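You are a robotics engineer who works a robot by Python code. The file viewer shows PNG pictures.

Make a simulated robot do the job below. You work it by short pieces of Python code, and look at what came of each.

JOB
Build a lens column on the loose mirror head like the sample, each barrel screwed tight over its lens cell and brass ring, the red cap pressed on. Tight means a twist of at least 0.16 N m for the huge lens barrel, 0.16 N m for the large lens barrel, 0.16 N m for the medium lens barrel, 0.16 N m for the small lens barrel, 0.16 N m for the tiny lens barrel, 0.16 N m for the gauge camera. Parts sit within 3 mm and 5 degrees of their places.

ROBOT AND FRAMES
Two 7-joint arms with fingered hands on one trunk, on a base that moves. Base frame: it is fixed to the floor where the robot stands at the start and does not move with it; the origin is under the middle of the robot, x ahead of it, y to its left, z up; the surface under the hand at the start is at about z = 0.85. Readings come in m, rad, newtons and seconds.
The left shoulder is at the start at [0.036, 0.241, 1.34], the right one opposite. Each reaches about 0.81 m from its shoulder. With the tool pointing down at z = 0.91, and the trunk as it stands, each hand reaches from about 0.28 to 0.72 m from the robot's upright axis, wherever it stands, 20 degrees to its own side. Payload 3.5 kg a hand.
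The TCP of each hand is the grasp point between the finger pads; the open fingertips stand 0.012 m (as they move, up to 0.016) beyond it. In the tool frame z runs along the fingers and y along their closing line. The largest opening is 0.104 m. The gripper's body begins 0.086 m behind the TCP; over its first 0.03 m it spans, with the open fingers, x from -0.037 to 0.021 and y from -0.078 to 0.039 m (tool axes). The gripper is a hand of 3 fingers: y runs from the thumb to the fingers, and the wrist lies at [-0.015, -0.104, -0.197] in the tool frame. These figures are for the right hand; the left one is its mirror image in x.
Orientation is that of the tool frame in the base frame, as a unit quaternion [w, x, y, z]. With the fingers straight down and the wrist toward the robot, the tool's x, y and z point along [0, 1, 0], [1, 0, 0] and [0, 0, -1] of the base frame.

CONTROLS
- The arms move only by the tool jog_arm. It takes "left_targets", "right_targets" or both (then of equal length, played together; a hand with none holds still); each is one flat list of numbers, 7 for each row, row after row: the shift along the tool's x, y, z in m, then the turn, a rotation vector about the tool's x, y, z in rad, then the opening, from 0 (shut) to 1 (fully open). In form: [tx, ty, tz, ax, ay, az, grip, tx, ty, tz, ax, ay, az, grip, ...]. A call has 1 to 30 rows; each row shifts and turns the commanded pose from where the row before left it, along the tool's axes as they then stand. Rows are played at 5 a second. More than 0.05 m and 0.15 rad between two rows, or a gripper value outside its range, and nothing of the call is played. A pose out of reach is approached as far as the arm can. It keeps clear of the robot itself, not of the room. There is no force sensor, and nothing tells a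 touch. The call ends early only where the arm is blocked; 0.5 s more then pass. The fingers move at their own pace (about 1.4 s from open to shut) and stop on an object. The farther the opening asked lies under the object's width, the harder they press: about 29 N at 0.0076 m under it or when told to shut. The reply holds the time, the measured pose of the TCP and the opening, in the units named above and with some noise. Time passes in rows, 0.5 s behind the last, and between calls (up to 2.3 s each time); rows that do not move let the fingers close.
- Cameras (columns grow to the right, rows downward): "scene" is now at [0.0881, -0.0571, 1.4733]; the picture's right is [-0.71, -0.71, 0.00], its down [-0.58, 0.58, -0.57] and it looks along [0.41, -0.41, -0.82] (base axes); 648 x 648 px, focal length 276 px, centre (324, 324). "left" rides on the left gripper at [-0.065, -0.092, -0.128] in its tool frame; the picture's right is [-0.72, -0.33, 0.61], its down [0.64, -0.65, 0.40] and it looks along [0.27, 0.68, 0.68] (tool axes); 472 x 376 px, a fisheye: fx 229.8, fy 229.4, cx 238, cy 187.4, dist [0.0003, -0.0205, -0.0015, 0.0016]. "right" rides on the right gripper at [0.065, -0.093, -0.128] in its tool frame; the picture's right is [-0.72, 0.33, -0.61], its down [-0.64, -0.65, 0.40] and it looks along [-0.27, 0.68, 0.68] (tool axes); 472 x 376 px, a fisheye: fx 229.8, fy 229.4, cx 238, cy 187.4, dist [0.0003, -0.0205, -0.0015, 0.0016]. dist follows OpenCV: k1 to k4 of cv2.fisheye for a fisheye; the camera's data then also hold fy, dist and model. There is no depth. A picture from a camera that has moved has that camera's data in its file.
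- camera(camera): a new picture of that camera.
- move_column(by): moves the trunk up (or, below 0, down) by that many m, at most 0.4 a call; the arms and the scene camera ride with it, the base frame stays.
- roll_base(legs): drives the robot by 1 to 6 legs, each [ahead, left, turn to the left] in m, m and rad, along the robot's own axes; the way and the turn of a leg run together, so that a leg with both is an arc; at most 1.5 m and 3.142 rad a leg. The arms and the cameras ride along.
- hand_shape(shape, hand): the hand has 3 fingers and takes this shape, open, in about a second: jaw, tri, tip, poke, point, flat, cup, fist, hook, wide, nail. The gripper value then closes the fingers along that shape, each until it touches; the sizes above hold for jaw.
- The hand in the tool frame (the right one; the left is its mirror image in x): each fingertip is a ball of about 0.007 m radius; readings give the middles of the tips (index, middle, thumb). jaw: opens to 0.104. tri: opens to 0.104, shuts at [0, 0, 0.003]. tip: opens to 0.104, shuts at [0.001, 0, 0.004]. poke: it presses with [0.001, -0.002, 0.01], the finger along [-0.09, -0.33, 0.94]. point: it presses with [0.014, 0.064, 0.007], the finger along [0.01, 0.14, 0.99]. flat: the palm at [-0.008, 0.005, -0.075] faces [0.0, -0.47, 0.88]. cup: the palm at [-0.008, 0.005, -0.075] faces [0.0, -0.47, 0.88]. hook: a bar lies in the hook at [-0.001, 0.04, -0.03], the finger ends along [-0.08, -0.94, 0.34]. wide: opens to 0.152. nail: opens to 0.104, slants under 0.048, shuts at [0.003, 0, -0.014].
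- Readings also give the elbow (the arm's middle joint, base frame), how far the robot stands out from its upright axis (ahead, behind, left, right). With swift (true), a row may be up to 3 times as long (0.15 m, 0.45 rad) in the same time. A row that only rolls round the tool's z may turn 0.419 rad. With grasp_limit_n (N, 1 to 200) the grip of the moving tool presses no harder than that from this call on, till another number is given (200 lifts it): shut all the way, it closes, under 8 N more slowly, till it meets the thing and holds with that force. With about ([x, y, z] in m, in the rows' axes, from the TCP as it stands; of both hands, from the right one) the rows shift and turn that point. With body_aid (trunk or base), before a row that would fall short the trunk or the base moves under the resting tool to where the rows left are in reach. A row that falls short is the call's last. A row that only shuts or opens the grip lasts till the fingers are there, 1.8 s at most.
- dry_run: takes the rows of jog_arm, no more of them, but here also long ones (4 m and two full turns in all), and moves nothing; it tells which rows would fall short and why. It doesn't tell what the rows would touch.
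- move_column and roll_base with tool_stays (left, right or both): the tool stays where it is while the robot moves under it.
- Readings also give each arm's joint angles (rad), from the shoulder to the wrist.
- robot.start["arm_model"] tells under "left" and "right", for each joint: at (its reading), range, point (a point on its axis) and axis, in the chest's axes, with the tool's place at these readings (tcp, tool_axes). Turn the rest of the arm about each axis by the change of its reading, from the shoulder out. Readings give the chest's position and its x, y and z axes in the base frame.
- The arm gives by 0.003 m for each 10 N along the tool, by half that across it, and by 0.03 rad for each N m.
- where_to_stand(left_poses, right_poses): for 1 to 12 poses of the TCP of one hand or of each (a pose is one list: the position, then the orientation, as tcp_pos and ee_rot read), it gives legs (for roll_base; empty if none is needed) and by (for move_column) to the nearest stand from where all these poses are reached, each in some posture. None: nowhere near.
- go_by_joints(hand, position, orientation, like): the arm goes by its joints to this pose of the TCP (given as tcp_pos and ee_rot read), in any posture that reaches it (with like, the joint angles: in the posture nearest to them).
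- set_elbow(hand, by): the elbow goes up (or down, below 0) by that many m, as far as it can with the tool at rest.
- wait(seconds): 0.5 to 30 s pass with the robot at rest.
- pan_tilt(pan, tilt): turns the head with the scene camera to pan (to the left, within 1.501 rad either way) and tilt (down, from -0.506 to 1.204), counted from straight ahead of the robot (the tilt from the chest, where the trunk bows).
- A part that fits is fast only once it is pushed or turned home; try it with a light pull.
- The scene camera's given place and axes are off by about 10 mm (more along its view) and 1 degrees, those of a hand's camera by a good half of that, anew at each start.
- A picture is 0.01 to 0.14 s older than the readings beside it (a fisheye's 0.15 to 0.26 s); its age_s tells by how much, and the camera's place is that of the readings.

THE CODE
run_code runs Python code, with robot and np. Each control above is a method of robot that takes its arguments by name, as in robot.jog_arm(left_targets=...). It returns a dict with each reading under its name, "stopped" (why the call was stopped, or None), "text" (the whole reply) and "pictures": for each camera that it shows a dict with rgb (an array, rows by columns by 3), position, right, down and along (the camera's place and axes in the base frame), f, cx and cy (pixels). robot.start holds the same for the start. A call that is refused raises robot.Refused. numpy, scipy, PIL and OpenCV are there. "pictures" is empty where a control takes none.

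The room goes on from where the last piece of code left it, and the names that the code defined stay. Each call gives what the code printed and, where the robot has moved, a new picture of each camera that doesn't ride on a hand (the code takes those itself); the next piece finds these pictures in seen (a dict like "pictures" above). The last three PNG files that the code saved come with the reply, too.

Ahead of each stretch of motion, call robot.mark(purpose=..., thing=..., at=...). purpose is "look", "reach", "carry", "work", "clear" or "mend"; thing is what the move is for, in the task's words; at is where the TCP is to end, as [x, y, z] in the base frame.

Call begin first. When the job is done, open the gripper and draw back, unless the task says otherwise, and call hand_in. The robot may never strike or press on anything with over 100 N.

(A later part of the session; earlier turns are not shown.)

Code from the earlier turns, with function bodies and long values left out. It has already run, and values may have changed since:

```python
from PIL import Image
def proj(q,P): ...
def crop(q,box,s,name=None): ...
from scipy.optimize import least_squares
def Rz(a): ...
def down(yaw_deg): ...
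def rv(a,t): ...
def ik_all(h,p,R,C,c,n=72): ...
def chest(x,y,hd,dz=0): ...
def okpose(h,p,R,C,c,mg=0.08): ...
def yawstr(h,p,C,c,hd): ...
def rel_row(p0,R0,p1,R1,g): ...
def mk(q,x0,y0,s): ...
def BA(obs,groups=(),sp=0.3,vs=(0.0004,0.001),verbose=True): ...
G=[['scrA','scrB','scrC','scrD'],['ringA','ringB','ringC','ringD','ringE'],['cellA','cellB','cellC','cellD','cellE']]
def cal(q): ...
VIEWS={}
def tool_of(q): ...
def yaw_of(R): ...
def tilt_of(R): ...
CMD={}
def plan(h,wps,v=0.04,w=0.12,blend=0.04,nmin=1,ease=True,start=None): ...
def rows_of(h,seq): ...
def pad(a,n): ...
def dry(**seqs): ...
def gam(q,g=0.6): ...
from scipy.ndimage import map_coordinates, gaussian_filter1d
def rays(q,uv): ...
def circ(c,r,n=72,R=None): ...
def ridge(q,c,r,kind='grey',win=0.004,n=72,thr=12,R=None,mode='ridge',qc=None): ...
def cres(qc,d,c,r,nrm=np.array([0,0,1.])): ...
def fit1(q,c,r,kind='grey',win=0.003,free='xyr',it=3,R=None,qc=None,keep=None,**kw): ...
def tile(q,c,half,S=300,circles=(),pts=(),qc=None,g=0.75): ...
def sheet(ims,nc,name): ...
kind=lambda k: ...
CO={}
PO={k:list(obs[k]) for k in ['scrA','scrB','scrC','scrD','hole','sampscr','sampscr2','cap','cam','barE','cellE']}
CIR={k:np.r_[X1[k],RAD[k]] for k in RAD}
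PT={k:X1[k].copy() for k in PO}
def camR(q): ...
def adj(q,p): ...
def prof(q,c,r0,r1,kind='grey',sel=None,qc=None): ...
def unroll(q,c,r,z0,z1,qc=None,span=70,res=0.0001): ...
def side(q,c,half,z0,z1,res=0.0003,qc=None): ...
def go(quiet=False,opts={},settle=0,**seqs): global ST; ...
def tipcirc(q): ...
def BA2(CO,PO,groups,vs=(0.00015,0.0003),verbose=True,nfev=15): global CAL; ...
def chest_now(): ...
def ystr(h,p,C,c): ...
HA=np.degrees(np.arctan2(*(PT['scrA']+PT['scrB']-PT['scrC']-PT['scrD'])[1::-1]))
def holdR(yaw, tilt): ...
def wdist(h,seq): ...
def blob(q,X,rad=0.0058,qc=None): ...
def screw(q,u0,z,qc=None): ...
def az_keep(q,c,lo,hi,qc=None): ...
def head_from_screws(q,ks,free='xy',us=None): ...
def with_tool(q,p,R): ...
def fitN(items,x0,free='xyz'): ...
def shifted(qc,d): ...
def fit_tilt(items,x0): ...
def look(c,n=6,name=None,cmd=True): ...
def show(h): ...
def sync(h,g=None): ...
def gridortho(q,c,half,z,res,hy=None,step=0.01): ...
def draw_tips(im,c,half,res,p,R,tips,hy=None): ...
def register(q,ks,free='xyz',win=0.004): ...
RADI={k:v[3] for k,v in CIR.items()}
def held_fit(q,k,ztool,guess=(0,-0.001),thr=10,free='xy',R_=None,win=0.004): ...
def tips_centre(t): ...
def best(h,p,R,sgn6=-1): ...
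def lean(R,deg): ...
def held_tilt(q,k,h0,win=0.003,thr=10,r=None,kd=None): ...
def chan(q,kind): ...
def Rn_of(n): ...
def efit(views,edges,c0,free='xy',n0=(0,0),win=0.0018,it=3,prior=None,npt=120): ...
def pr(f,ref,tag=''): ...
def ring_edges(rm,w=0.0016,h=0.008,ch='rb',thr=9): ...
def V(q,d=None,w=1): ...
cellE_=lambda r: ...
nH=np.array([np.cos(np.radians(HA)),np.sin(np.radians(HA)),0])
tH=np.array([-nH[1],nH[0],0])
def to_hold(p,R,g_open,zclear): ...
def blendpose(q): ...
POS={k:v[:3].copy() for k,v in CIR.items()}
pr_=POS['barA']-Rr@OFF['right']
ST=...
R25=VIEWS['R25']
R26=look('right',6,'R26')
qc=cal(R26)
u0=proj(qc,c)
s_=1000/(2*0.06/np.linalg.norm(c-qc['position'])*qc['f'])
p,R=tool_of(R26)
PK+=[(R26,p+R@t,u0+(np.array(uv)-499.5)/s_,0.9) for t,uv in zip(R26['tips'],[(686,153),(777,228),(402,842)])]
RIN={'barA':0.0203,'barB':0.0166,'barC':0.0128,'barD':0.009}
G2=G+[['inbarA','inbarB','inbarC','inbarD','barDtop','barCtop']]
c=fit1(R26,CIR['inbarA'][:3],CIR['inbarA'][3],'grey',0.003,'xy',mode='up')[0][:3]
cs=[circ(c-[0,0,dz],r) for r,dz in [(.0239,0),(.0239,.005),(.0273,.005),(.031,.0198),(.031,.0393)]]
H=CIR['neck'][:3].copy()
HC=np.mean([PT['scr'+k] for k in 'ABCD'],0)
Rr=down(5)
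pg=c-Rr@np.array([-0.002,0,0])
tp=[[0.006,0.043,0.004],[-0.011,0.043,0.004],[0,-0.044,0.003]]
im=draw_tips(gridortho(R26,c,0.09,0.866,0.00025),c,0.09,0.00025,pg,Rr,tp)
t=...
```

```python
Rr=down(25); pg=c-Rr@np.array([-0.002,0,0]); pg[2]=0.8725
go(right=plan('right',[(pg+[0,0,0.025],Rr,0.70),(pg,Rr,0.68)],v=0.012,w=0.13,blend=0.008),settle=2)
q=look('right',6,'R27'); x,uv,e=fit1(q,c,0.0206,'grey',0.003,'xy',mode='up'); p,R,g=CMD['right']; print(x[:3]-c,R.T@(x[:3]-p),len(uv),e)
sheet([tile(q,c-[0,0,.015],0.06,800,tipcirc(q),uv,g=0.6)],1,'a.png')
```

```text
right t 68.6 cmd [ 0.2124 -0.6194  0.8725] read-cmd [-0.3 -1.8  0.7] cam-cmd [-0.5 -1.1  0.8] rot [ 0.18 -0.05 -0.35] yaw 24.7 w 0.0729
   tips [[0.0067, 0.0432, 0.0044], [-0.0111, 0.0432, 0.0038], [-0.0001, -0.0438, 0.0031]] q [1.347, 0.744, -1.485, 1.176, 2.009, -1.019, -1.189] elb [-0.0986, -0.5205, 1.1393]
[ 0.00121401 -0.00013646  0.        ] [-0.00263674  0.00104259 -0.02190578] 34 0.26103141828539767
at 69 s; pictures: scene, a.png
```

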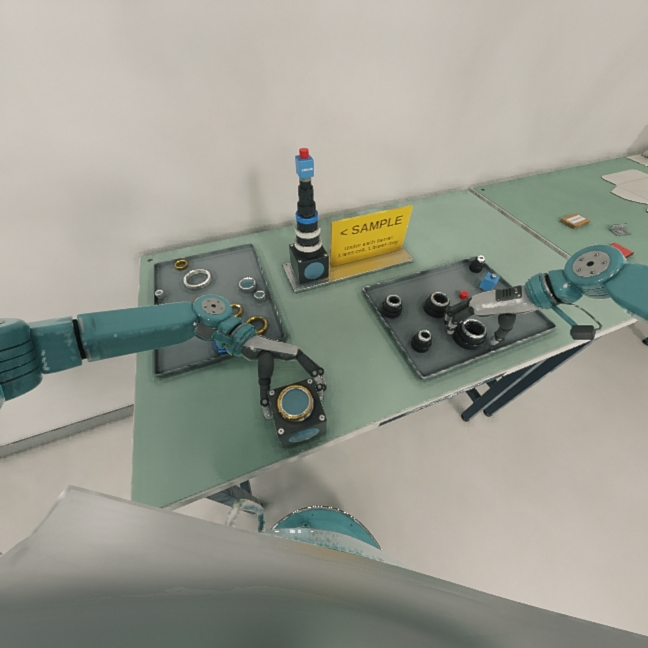

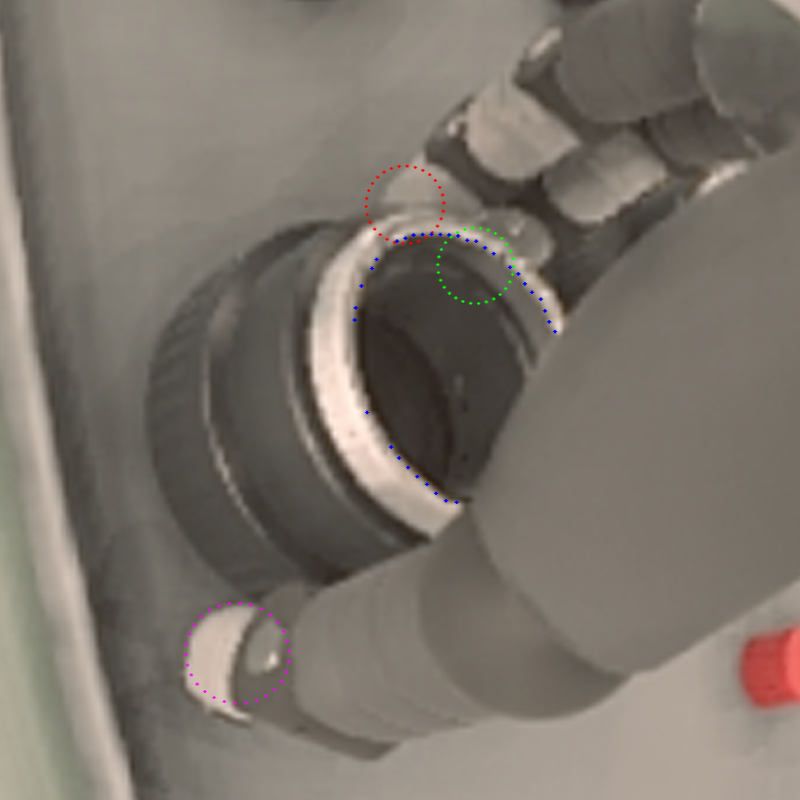

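```python
p,R,g=CMD['right']
go(right=[(p+R@np.array([-0.0005,0.0008,0]),R,0.6),(p+R@np.array([-0.0005,0.0008,0]),R,0.0)],opts=dict(grasp_limit_n=12),settle=1)
def bar_edges(i,top=True):
    rin=0.0206-0.00375*i; rs=0.0306-0.00375*i
    return [(rin,0,-1,181,'up','grey',12),(rs,-0.039,-1,75,'up','grey',5)]
q=look('right',6,'R28'); p,R,g=CMD['right']; f=efit([V(q)],bar_edges(0)[:1],c,'xy',win=.003); HB=R.T@(f['c']-p); print(HB,f['n'],f['rms'],tips_centre(q['tips']))
f2=efit([V(q)],bar_edges(0),f['c'],'xyzab',win=.002); pr(f2,f['c'])
sheet([tile(q,c-[0,0,.015],0.06,800,tipcirc(q),f2['pts'][0],g=0.6)],1,'a.png')
S=look('scene',8,'S28'); print(head_from_screws(S,'ABCD'))
```

```text
right t 70.1 cmd [ 0.2134 -0.6195  0.8725] read-cmd [-0.3 -0.2  0.9] cam-cmd [-0.2 -1.4  1.2] rot [ 0.16 -0.14 -0.32] yaw 24.7 w 0.0552
   tips [[0.0056, 0.0337, 0.004], [-0.0107, 0.0347, 0.0043], [0.0002, -0.0365, 0.003]] q [1.347, 0.742, -1.485, 1.176, 2.009, -1.019, -1.189] elb [-0.0986, -0.5205, 1.1393]
[-0.00266695 -0.00026117 -0.02190578] 69 0.24 (array([-0.0047, -0.0008]), np.float64(0.036))
 [-0.29  0.11  0.18] tilt [ 0.7 -0.6] bias 0.0 dr 0.0 n 101 rms 0.25
(array([-1.40478903e-05, -4.52971724e-04,  0.00000000e+00]), array([-0.68,  0.42,  0.2 , -0.16,  0.02, -0.42,  0.43,  0.14]))
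at 70 s; pictures: scene, a.png
```

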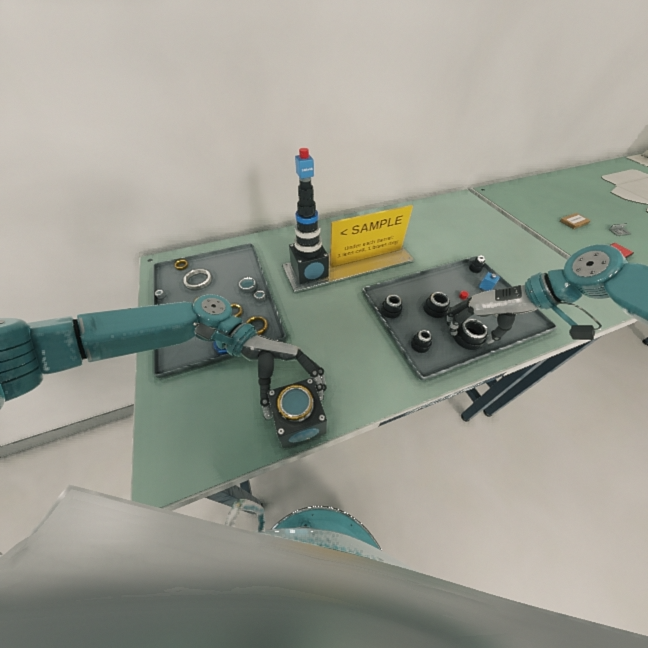

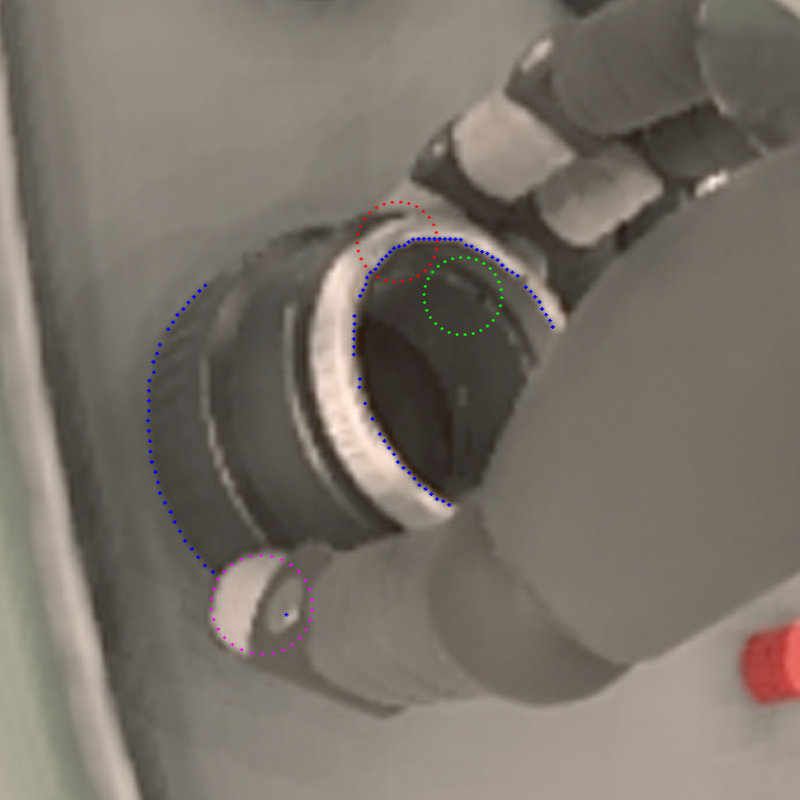

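```python
SCR0={k:PT['scr'+k]-HC for k in 'ABCD'}; HA0=HA
def update_head(S,ks='ABCD'):
    global H,HC,HA,nH,tH
    qc=cal(S); U={k:screw(S,proj(qc,PT['scr'+k]),PT['scr'+k][2]) for k in ks}; ks=[k for k in ks if U[k][1]>=14]
    pos=lambda x,k:HC+[x[0],x[1],0]+Rz(np.radians(HA-HA0)+x[2])@SCR0[k]
    s=least_squares(lambda x:np.concatenate([proj(qc,pos(x,k))-U[k][0] for k in ks]),np.zeros(3),x_scale=[1e-3,1e-3,.02])
    for k in 'ABCD': PT['scr'+k]=pos(s.x,k)
    HC=HC+[s.x[0],s.x[1],0]; HA+=np.degrees(s.x[2]); H=np.array([HC[0],HC[1],H[2]])
    nH=np.array([np.cos(np.radians(HA)),np.sin(np.radians(HA)),0]); tH=np.array([-nH[1],nH[0],0])
    print('head',np.round(HC,4),'yaw %.1f'%HA,ks,'res',np.round(np.abs(s.fun).max(),2))
update_head(VIEWS['S23']); update_head(VIEWS['S28'])
HB=np.array([-0.0027,-0.0003,-0.0212])
p,R,g=CMD['right']; Rs=down(140); top=np.array([H[0],H[1],0.9337+0.006+0.039])
s=plan('right',[([p[0],p[1],0.935],None,None),([0.28,-0.42,0.985],down(85),None),(top-Rs@HB+[0,-0.02,0.027],Rs,None),(top-Rs@HB,Rs,None)],v=0.035,w=0.13,blend=0.025)
dry(right=s)
robot.mark(purpose="carry",thing="huge lens barrel",at=[float(H[0]),float(H[1]),0.94])
go(right=s,settle=3)
r=look('right',8,'R29'); q=look('left',8,'L29'); S=look('scene',8,'S29')
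crop(gam(q),(0,0,472,376),3,'a.png'); sheet([tile(v,H+[0,0,.02],0.06,750) for v in (r,S)],2,'b.png')
```

```text
head [ 0.3329 -0.2341  0.9215] yaw -23.3 ['A', 'B', 'C', 'D'] res 0.19
head [ 0.3325 -0.2347  0.9215] yaw -24.4 ['A', 'C', 'D'] res 0.15
20 rows: every row is in reach
right t 74.8 cmd [ 0.3305 -0.2366  0.9575] read-cmd [ 1.3 -1.5 -0.2] cam-cmd [ 0.7 -1.  -0.9] rot [-0.13 -0.01 -0.17] yaw 139.8 w 0.0546
   tips [[0.0056, 0.0337, 0.004], [-0.0107, 0.0335, 0.0036], [0.0002, -0.0365, 0.003]] q [1.51, -0.241, -1.588, 1.211, 2.007, -1.763, -1.892] elb [0.16, -0.4014, 1.1687]
at 75 s; pictures: scene, a.png, b.png
```

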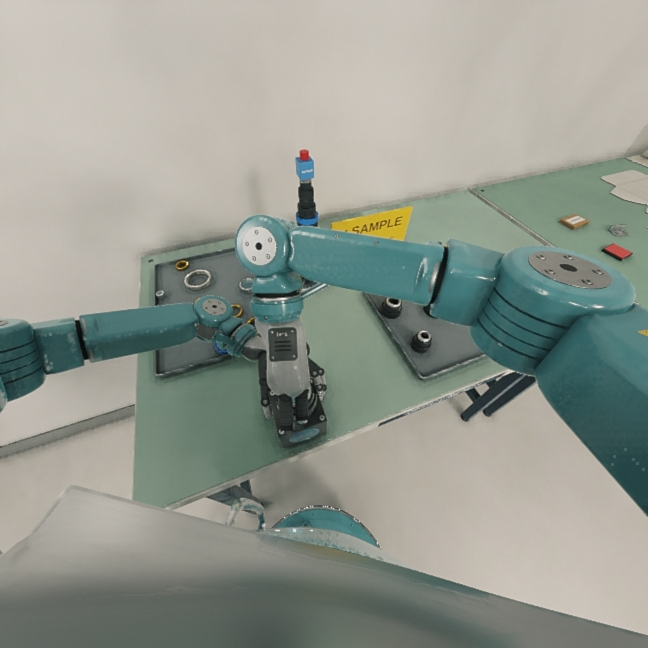

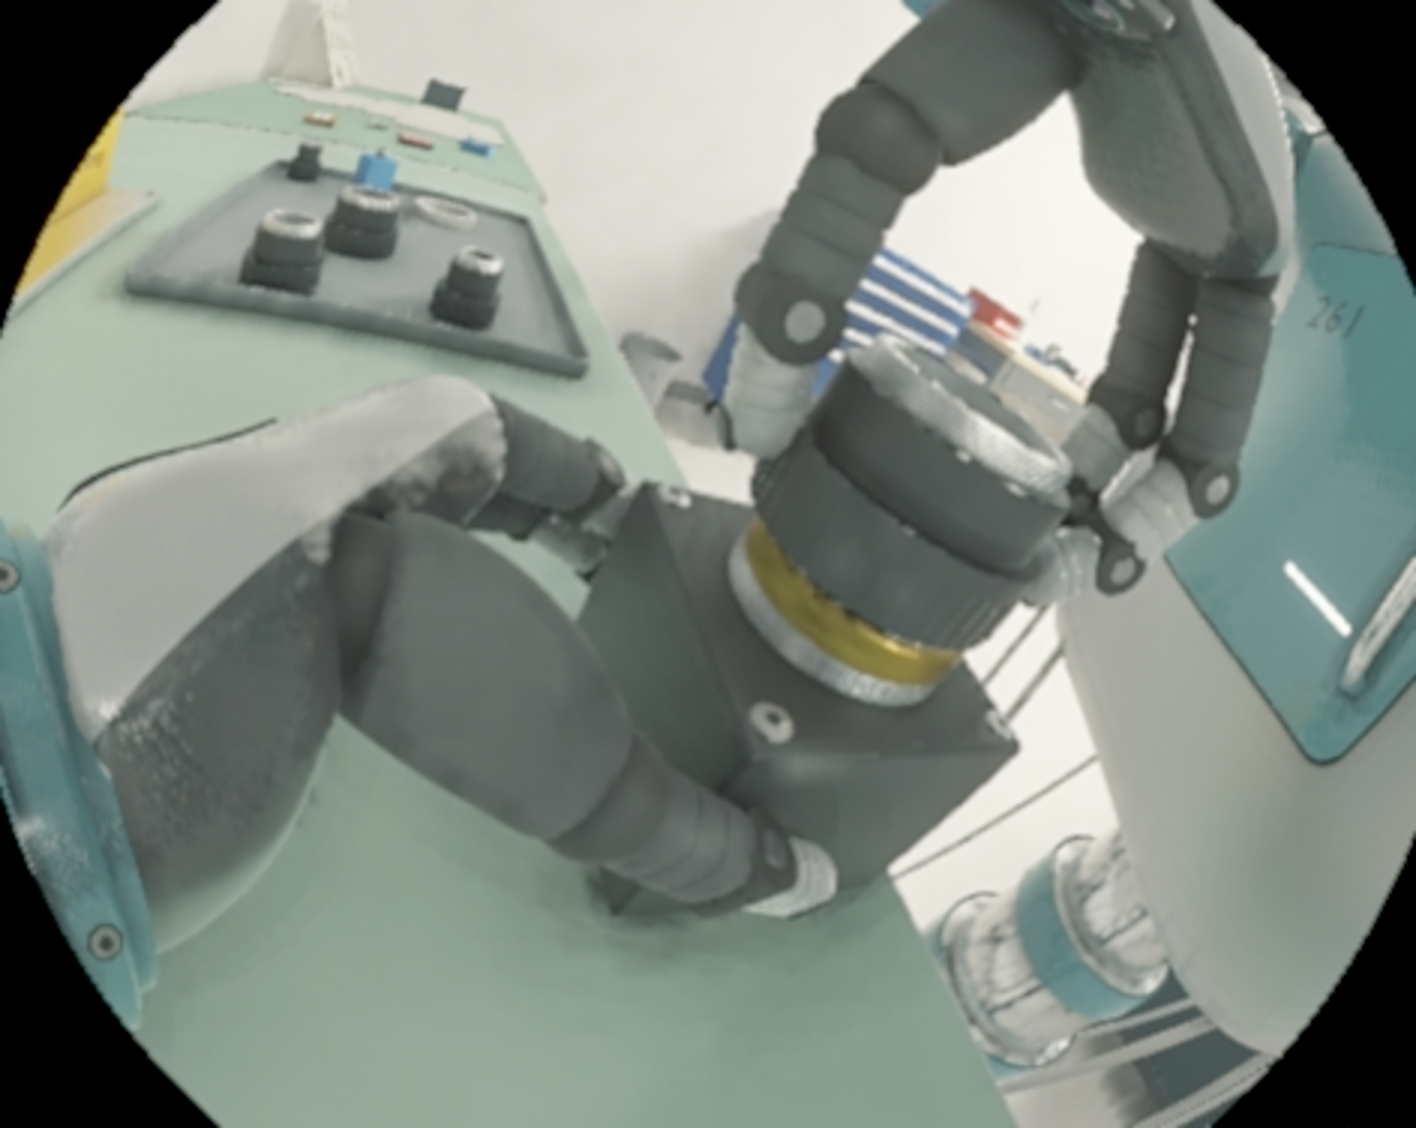

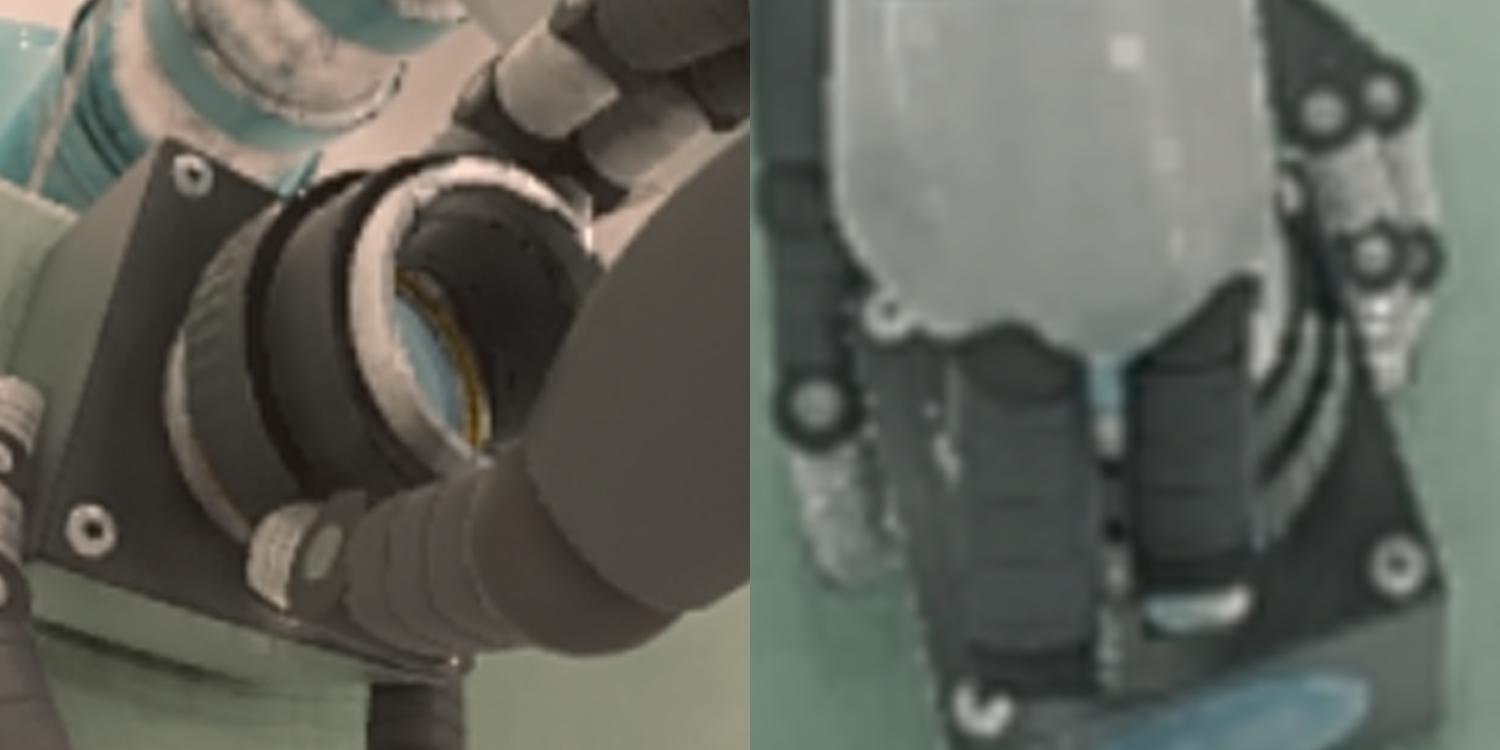

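```python
r=VIEWS['R29'];q=VIEWS['L29']
def regpts(q,items,free='xyz',circles=(),pz=0.001):
    """shift d so that known points/circles appear where seen. items: (X,uv,w)"""
    qc=cal(q); n=len(free)
    def f(d):
        d=np.r_[d,np.zeros(3-n)]
        return np.concatenate([w*(proj(qc,X+d)-u) for X,u,w in items]+[w*cres(qc,rays(q,uv),c+d,rr) for c,rr,uv,w in circles]+[[d[2]/pz*0.2]])
    s=least_squares(f,np.zeros(n),x_scale=1e-3); return np.r_[s.x,np.zeros(3-n)],np.sqrt(np.mean(s.fun**2)).round(2)
def scr_items(q,ks,d0=np.zeros(3)):
    qc=cal(q);o=[]
    for k in ks:
        u=proj(qc,PT['scr'+k]+d0)
        u,n,e=screw(q,u,PT['scr'+k][2]); u,n,e=screw(q,u,PT['scr'+k][2]); o.append((PT['scr'+k],u,1.0 if n>=16 else 0.1))
    return o
itR=scr_items(r,'BC'); dR,e=regpts(r,itR); print('R',dR,e,[(i[1].round(1),i[2]) for i in itR])
itL=[(PT['scrA'],screw(q,(772/3,722/3),.9215)[0],1),(PT['scrB'],np.array([674/3,495/3]),.4),(PT['scrD'],np.array([997/3,720/3]),.4)]; dL,e=regpts(q,itL); print('L',dL,e)
p,R,g=CMD['right']
fR=efit([V(r,dR)],bar_edges(0)[:1],p+R@HB-dR,'xy',win=.002); pr(fR,H,'barrel top R')
top=fR['c']
mdl=lambda top:[circ(top,.0206),circ(top-[0,0,.039],.0306),circ(top-[0,0,.0195],.0306),circ(H-[0,0,.005],.0277),circ(H,.0277),circ(H+[0,0,.008],.0275)]
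sheet([tile(q,H+[0,0,.02],0.05,750,mdl(top),qc=V(q,dL)[1],g=.6),tile(r,H+[0,0,.02],0.05,750,mdl(top),qc=V(r,dR)[1],g=.6)],2,'a.png')
sheet([side(q,H,0.06,0.89,1.01,0.00016,qc=V(q,dL)[1]),side(r,H,0.06,0.89,1.01,0.00016,qc=V(r,dR)[1])],2,'b.png')
```

```text
R [0. 0. 0.] 0.0 [(array([159.9, 267.7]), 0.1), (array([181.1, 193.9]), 0.1)]
L [-0.00131045 -0.00094018 -0.00154075] 0.18
barrel top R [ 0.61  0.16 53.03] tilt [0. 0.] bias 0.0 dr 0.0 n 50 rms 0.3
at 75 s; pictures: a.png, b.png
```

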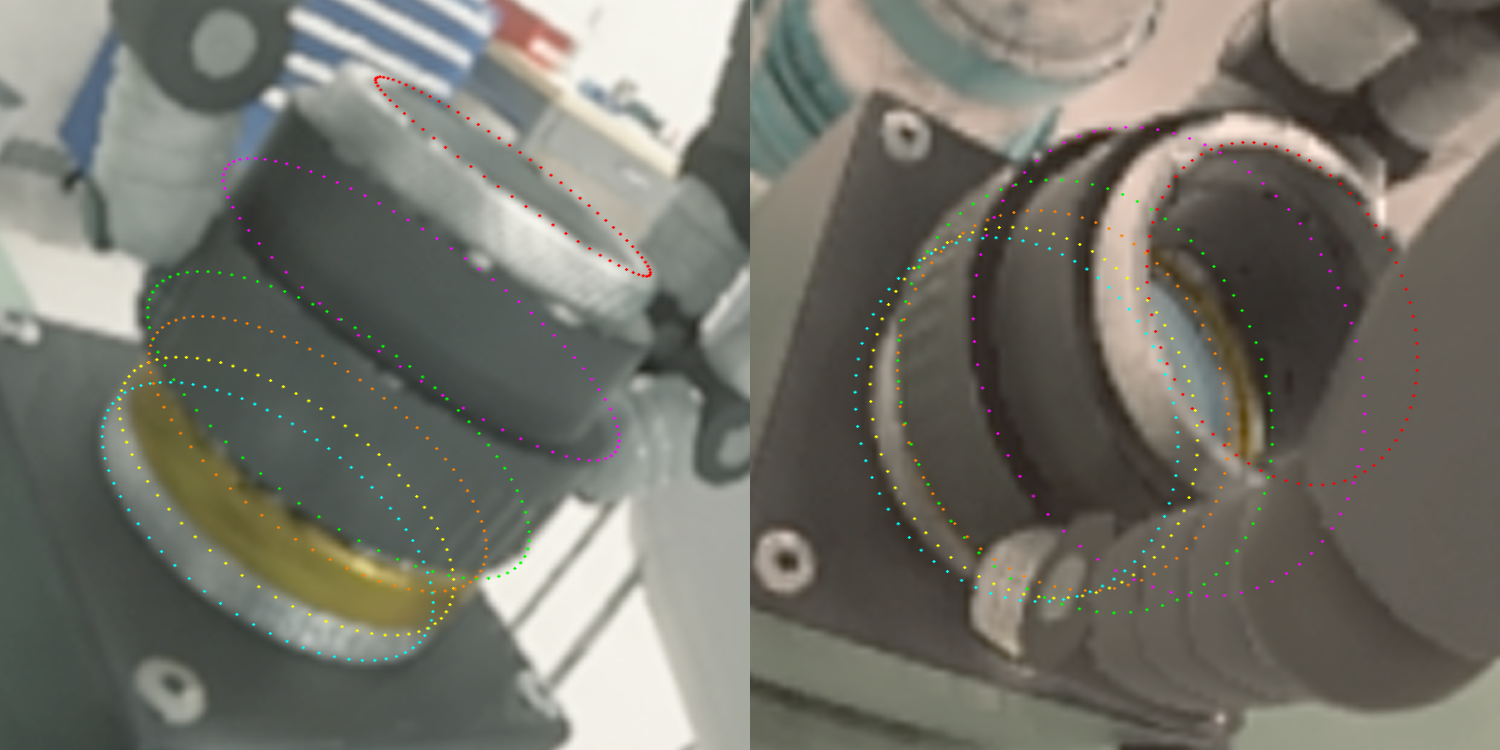

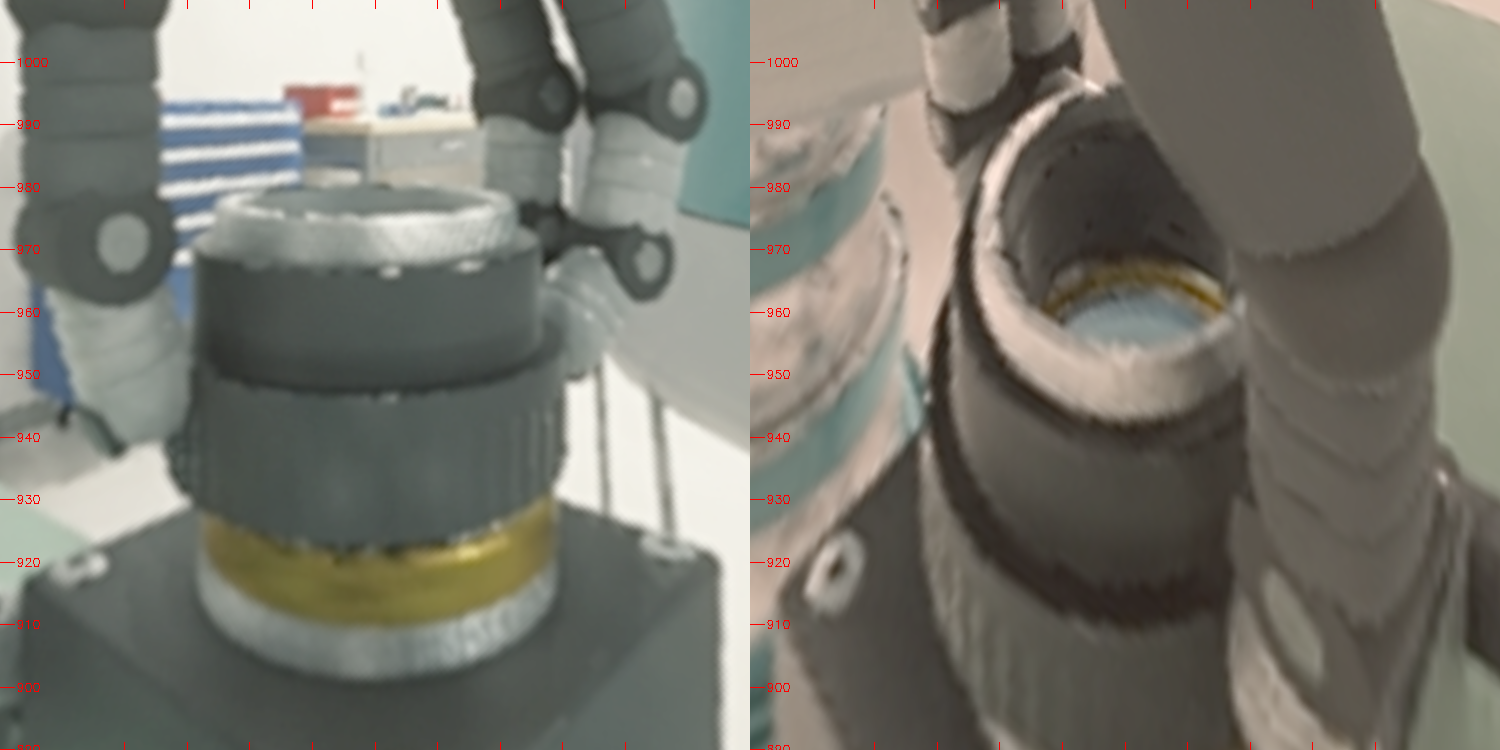

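```python
def find_screw(q,X,rad=0.006):
    qc=cal(q); I=chan(q,'grey'); g=np.arange(-rad,rad+1e-9,0.0004); GX,GY=np.meshgrid(g,g); Cn=X+np.stack([GX,GY,0*GX],-1).reshape(-1,1,3)
    def m(r,n):
        uv=proj(qc,Cn+circ([0,0,0],r,n)); v=map_coordinates(I,[uv[...,1]-.5,uv[...,0]-.5],order=1); return v
    a=m(0.0027,12); sc=0.5*a.mean(1)+0.5*np.percentile(a,25,axis=1)-0.5*m(0.0003,3).mean(1)-0.5*np.median(m(0.0055,12),axis=1)
    i=np.argmax(sc); x,uv,e=fit1(q,Cn[i,0],0.0026,'grey',0.0012,'xy',it=2,qc=qc,n=24,thr=8); return proj(qc,x[:3]),len(uv),sc[i]
def scr_items(q,ks):
    o=[]
    for k in ks:
        u,n,sc=find_screw(q,PT['scr'+k]); o.append((PT['scr'+k],u,1.0 if n>=16 else 0.3 if n>=10 else 0.02))
    return o
itR=scr_items(r,'BC'); dR,e=regpts(r,itR); print('R',dR,e,[(i[1].round(1),i[2]) for i in itR]); print(regpts(r,itR,pz=0.01))
def vfit(views,items,c0,R=None,free='xy',win=0.002):
    pass
p,R,g=CMD['right']
fR=efit([V(r,dR)],bar_edges(0)[:1],p+R@HB-dR,'xy',win=.002); pr(fR,H,'barrel top R'); top=fR['c']
sheet([tile(q,H+[0,0,.02],0.05,750,mdl(top),qc=V(q,dL)[1],g=.6),tile(r,H+[0,0,.02],0.05,750,mdl(top),qc=V(r,dR)[1],g=.6)],2,'a.png')
```

```text
R [0.00120353 0.0018323  0.00094404] 0.14 [(array([162.7, 269. ]), 1.0), (array([183.8, 194.8]), 1.0)]
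(array([0.00127716, 0.00167307, 0.00129483]), np.float64(0.09))
barrel top R [-0.6  -1.68 52.08] tilt [0. 0.] bias 0.0 dr 0.0 n 50 rms 0.3
at 75 s; pictures: a.png
```

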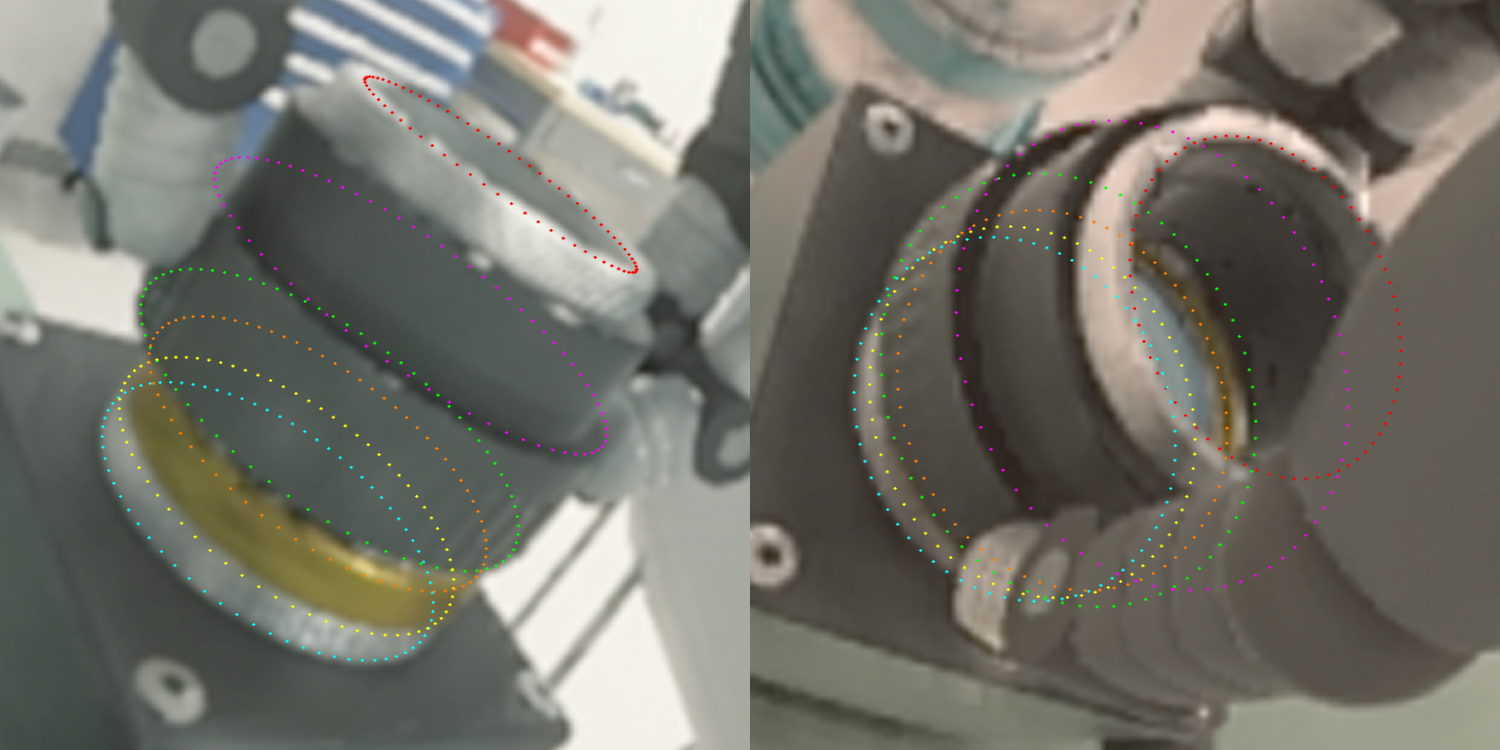

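```python
def sidepair(name='a.png',z0=0.89,z1=1.01,half=0.06):
    global r,q,dR
    r=look('right',6); q=look('left',6); res=(z1-z0)/750
    sheet([side(q,H,half,z0,z1,res,qc=V(q,dL)[1]),side(r,H,half,z0,z1,res,qc=V(r,dR)[1])],2,name)
def barrel_R(i=0,ks='BC'):
    global dR
    dR,e=regpts(r,scr_items(r,ks)); p,R,g=CMD['right']
    f=efit([V(r,dR)],bar_edges(i)[:1],p+R@HB-dR,'xy',win=.002); print('dR',np.round(dR*1e3,1),e,'in tool',np.round(R.T@(f['c']+dR-p)*1e3,1)); pr(f,H,'barrel top'); return f
p,R,g=CMD['right']
go(right=plan('right',[(p+[0.0006,0.0016,-0.003],None,None),(p+[0.0006,0.0016,-0.013],None,None)],v=0.0025,ease=False,blend=0),settle=2)
sidepair(); f=barrel_R()
```

```text
right t 76.5 cmd [ 0.3311 -0.235   0.9445] read-cmd [-0.4 -0.5 -1. ] cam-cmd [ 1.1 -0.4 -0.5] rot [-0.27 -0.04 -0.05] yaw 139.9 w 0.0546
   tips [[0.0056, 0.0337, 0.004], [-0.0107, 0.0335, 0.0036], [0.0002, -0.0365, 0.003]] q [1.504, -0.25, -1.623, 1.199, 2.011, -1.735, -1.911] elb [0.1656, -0.3974, 1.1615]
dR [1.4 1.6 2.2] 0.24 in tool [ -3.1  -0.9 -21.2]
barrel top [-0.1  -0.08 37.86] tilt [0. 0.] bias 0.0 dr 0.0 n 51 rms 0.3
at 77 s; pictures: scene, a.png
```

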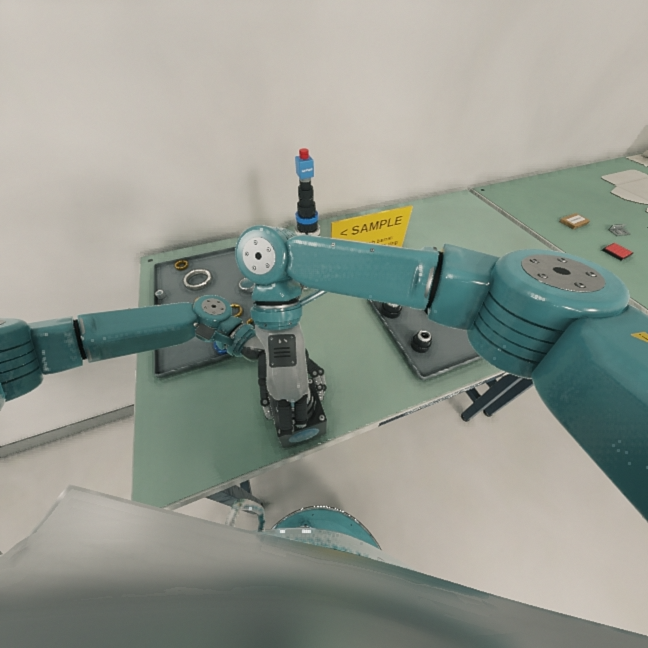

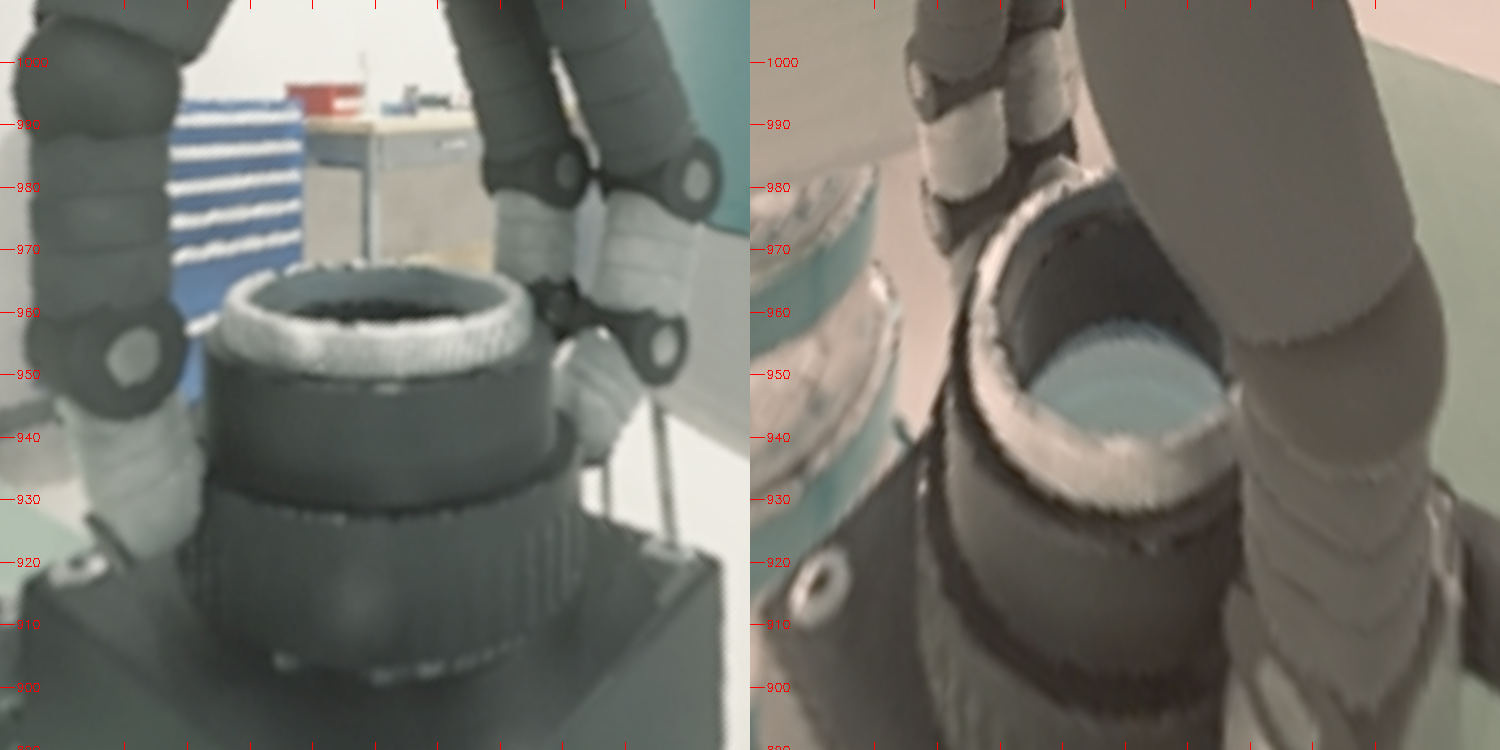

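```python
def top_L(i,z0,ret=False):
    rin=0.0206-0.00375*i; ro=0.0239-0.00375*i
    f=efit([V(q,dL)],[(ro,-0.005,-1,60,'down','grey',10)],np.array([H[0],H[1],z0]),'z',win=.0035,it=4)
    print('top z from left: %.2f mm'%(f['c'][2]*1e3),f['n'],f['rms']); return f
f=top_L(0,0.9637)
robot.mark(purpose="work",thing="huge lens barrel",at=[float(H[0]),float(H[1]),0.939])
p,R,g=CMD['right']
go(right=[(p+[0,0,-0.001],R,g),(p+[0,0,-0.0022],R,g)],settle=2)
sidepair(); barrel_R(); f=top_L(0,f['c'][2]-0.001)
```

```text
top z from left: 962.78 mm 29 0.29
right t 77.4 cmd [ 0.3311 -0.235   0.9423] read-cmd [ 0.  -0.3 -0.2] cam-cmd [ 0.6 -0.4 -0.4] rot [-0.15 -0.03 -0.17] yaw 139.8 w 0.0544
   tips [[0.0056, 0.0337, 0.004], [-0.0107, 0.0335, 0.0036], [0.0002, -0.0365, 0.003]] q [1.501, -0.25, -1.623, 1.197, 2.009, -1.735, -1.913] elb [0.1656, -0.3974, 1.1615]
dR [1.4 1.4 0.8] 0.14 in tool [ -3.2  -0.3 -21.2]
barrel top [-0.48  0.61 36.98] tilt [0. 0.] bias 0.0 dr 0.0 n 54 rms 0.32
top z from left: 962.73 mm 31 0.29
at 77 s; pictures: scene, a.png
```

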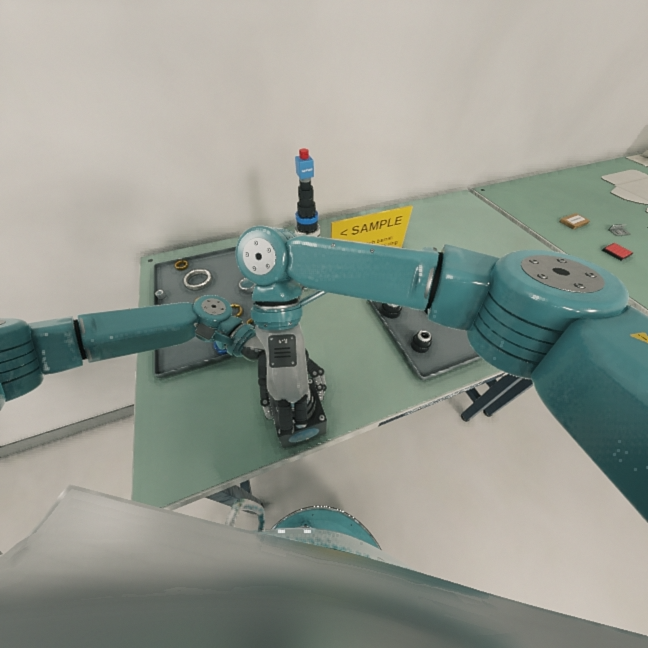

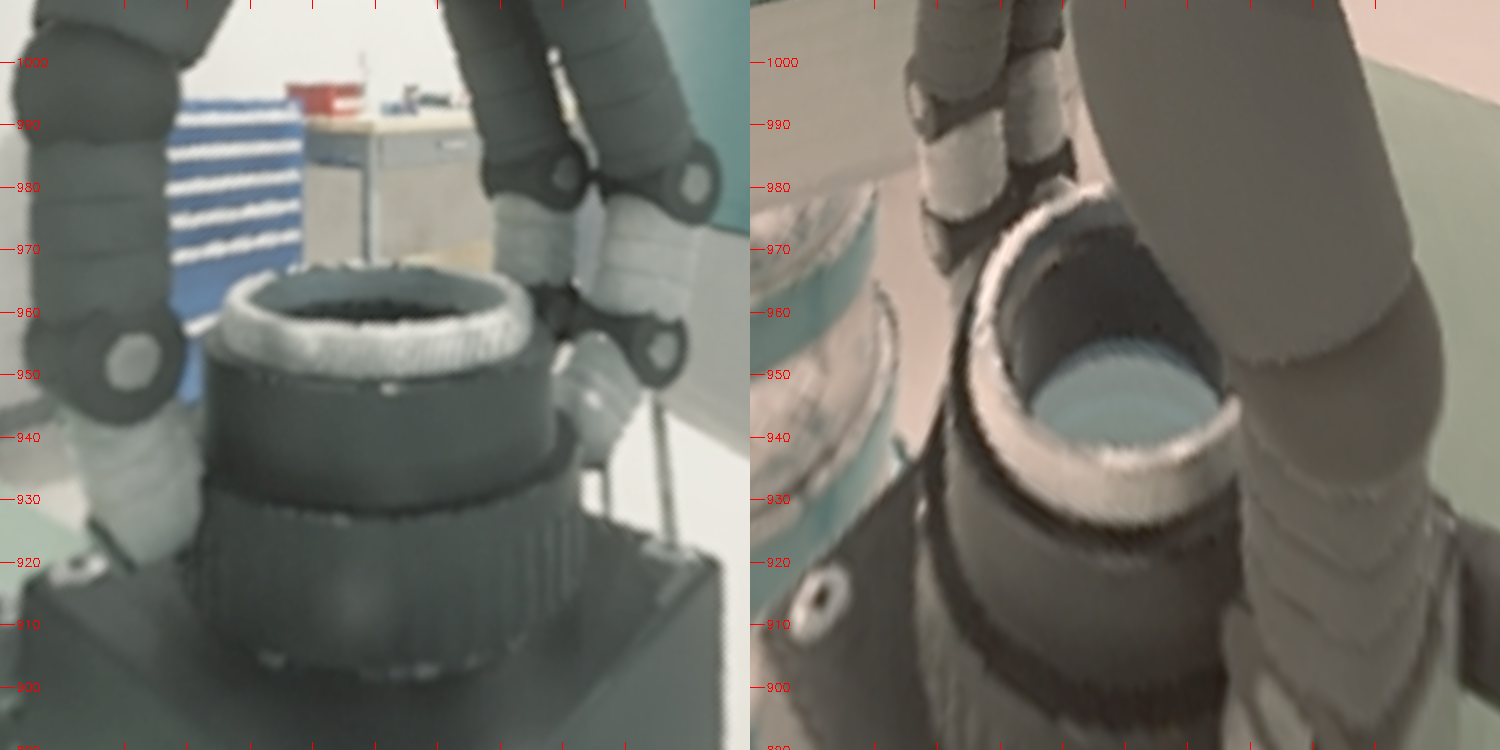

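```python
def turn_seq(h,deg,axis_t,dz=0,w=0.14,g=None,start=None,ease=True):
    p,R,g0=start or CMD[h]; c=p+R@np.r_[axis_t[:2],0]; n=max(1,int(np.ceil(abs(np.radians(deg))/w+(1 if ease else 0)))); wt=np.ones(n)
    if ease and n>=3: wt[0]=wt[-1]=0.5
    out=[]
    for f in np.cumsum(wt)/wt.sum():
        Rk=Rz(np.radians(deg)*f); out.append((c+Rk@(p-c)+[0,0,dz*f],Rk@R,g0 if g is None else g))
    return out
AX=np.array([-0.003,-0.0005])
s=turn_seq('right',-115,AX,-0.0006); dry(right=s)
go(right=s,settle=2)
sidepair(); f=top_L(0,f['c'][2]-0.0005); show('left')
```

```text
16 rows: every row is in reach
right t 81.3 cmd [ 0.3326 -0.2301  0.9417] read-cmd [-0.4  0.5 -0.2] cam-cmd [ 1.9 -2.2  0.7] rot [ 0.    0.14 -0.32] yaw 24.7 w 0.0544
   tips [[0.0053, 0.0329, 0.0043], [-0.0107, 0.0335, 0.0036], [-0.0006, -0.0366, 0.0029]] q [1.532, 0.227, -1.724, 2.094, 0.984, -0.934, 0.635] elb [0.058, -0.4955, 1.168]
top z from left: 962.51 mm 12 0.33
left t 81.3 cmd [ 0.3467 -0.2419  0.888 ] read-cmd [ 0.9 -0.9  0.3] cam-cmd [ 1.4 -0.4  0.1] rot [-0.26  0.01  0.44] yaw -112.8 w 0.08
   tips [[-0.0047, 0.0414, 0.0041], [0.0112, 0.0429, 0.0049], [-0.0002, -0.0477, 0.0044]] q [0.923, 0.84, -1.389, 1.546, 2.492, -1.063, -0.538] elb [0.5761, 0.0341, 1.0697]
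at 81 s; pictures: scene, a.png
```

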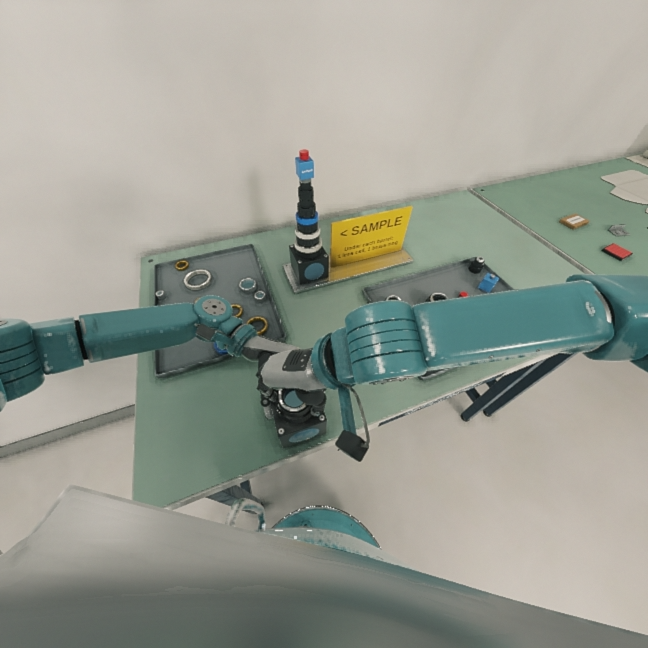

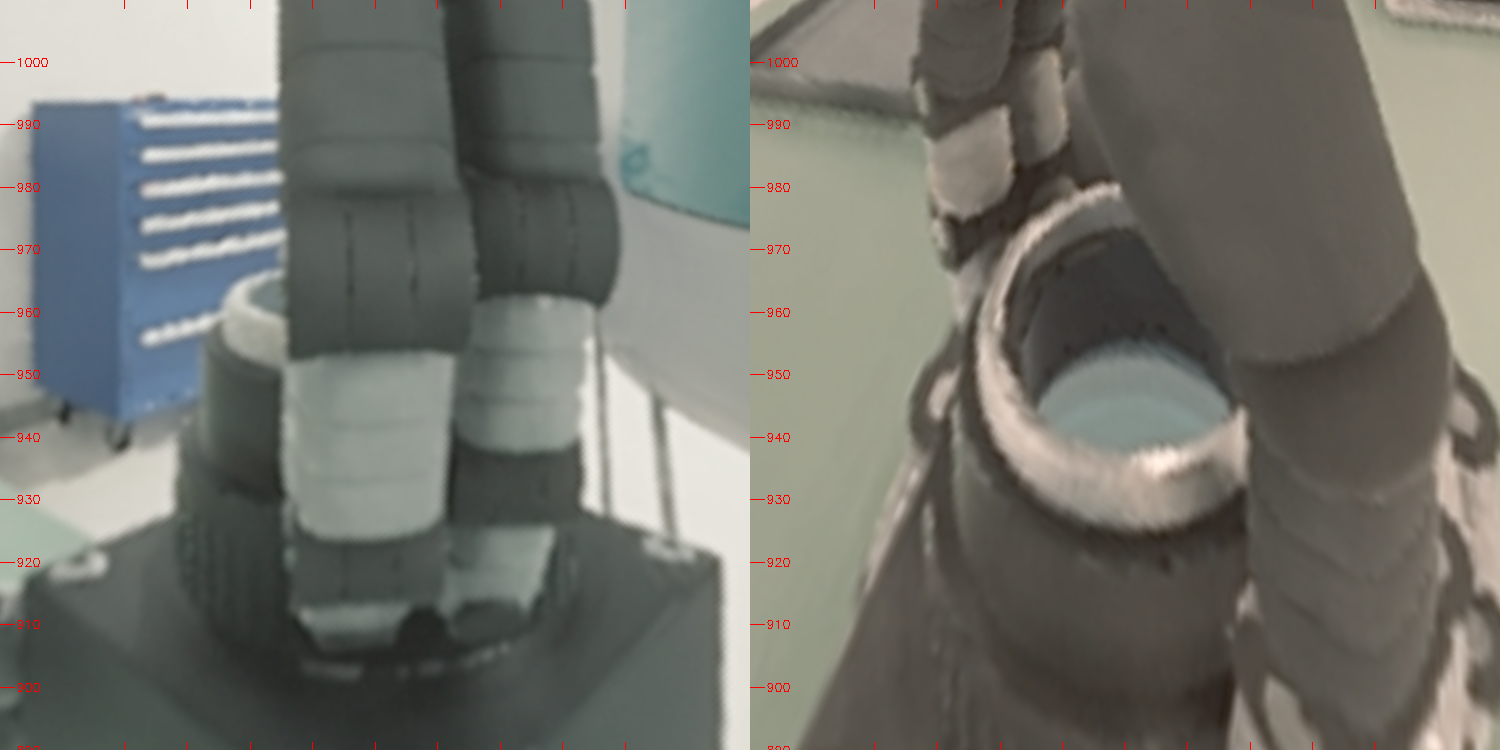

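```python
def rows_of(h,seq,about=None):
    p,R,_=CMD[h]; o=[]; a=np.zeros(3) if about is None else np.array(about)
    for p1,R1,g in seq:
        row=rel_row(p+R@a,R,p1+R1@a,R1,g); o+=[0.0 if abs(v)<1e-9 else v for v in row]; p,R=p1,R1
    return [float(x) for x in o]
def go(quiet=False,opts={},settle=0,**seqs):
    global ST
    n=max(len(s) for s in seqs.values())+settle; seqs={h:pad(s,n) for h,s in seqs.items()}
    for i in range(0,n,30):
        r=robot.jog_arm(**{h+'_targets':rows_of(h,s[i:i+30],opts.get('about')) for h,s in seqs.items()},**opts); ST=r
        for h,s in seqs.items(): CMD[h]=list(s[i:i+30][-1])
        extra=[l for l in r['text'].split('\n') if not l.startswith(('t:','left_','right_','trunk','robot x','stands','chest','head','left joints allow','right joints allow'))]
        if r['stopped'] or extra: print('STOPPED',r['stopped'],extra)
        if r['stopped']: break
    if not quiet:
        for h in seqs: show(h)
    return not r['stopped']
p,R,g=CMD['right']
s=[(p,R,0.70)]+turn_seq('right',115,AX,0,w=0.28,g=0.70)
go(right=s,opts=dict(about=[float(AX[0]),float(AX[1]),0.0]),settle=1)
sidepair(); f=top_L(0,0.9622); barrel_R()
```

```text
right t 84.5 cmd [ 0.3311 -0.235   0.9417] read-cmd [-0.1 -0.5 -0.1] cam-cmd [ 0.9 -1.  -0. ] rot [-0.02 -0.01  0.01] yaw 140.0 w 0.075
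   tips [[0.006, 0.0437, 0.0033], [-0.0109, 0.0426, 0.0032], [0.0004, -0.045, 0.0028]] q [1.517, -0.25, -1.649, 1.196, 2.035, -1.716, -1.927] elb [0.1606, -0.3982, 1.1702]
top z from left: 962.78 mm 33 0.29
dR [2.8 0.  1.1] 1.33 in tool [ -2.5  -0.2 -21.2]
barrel top [-2.38  1.46 36.16] tilt [0. 0.] bias 0.0 dr 0.0 n 53 rms 0.3
at 84 s; pictures: scene, a.png
```

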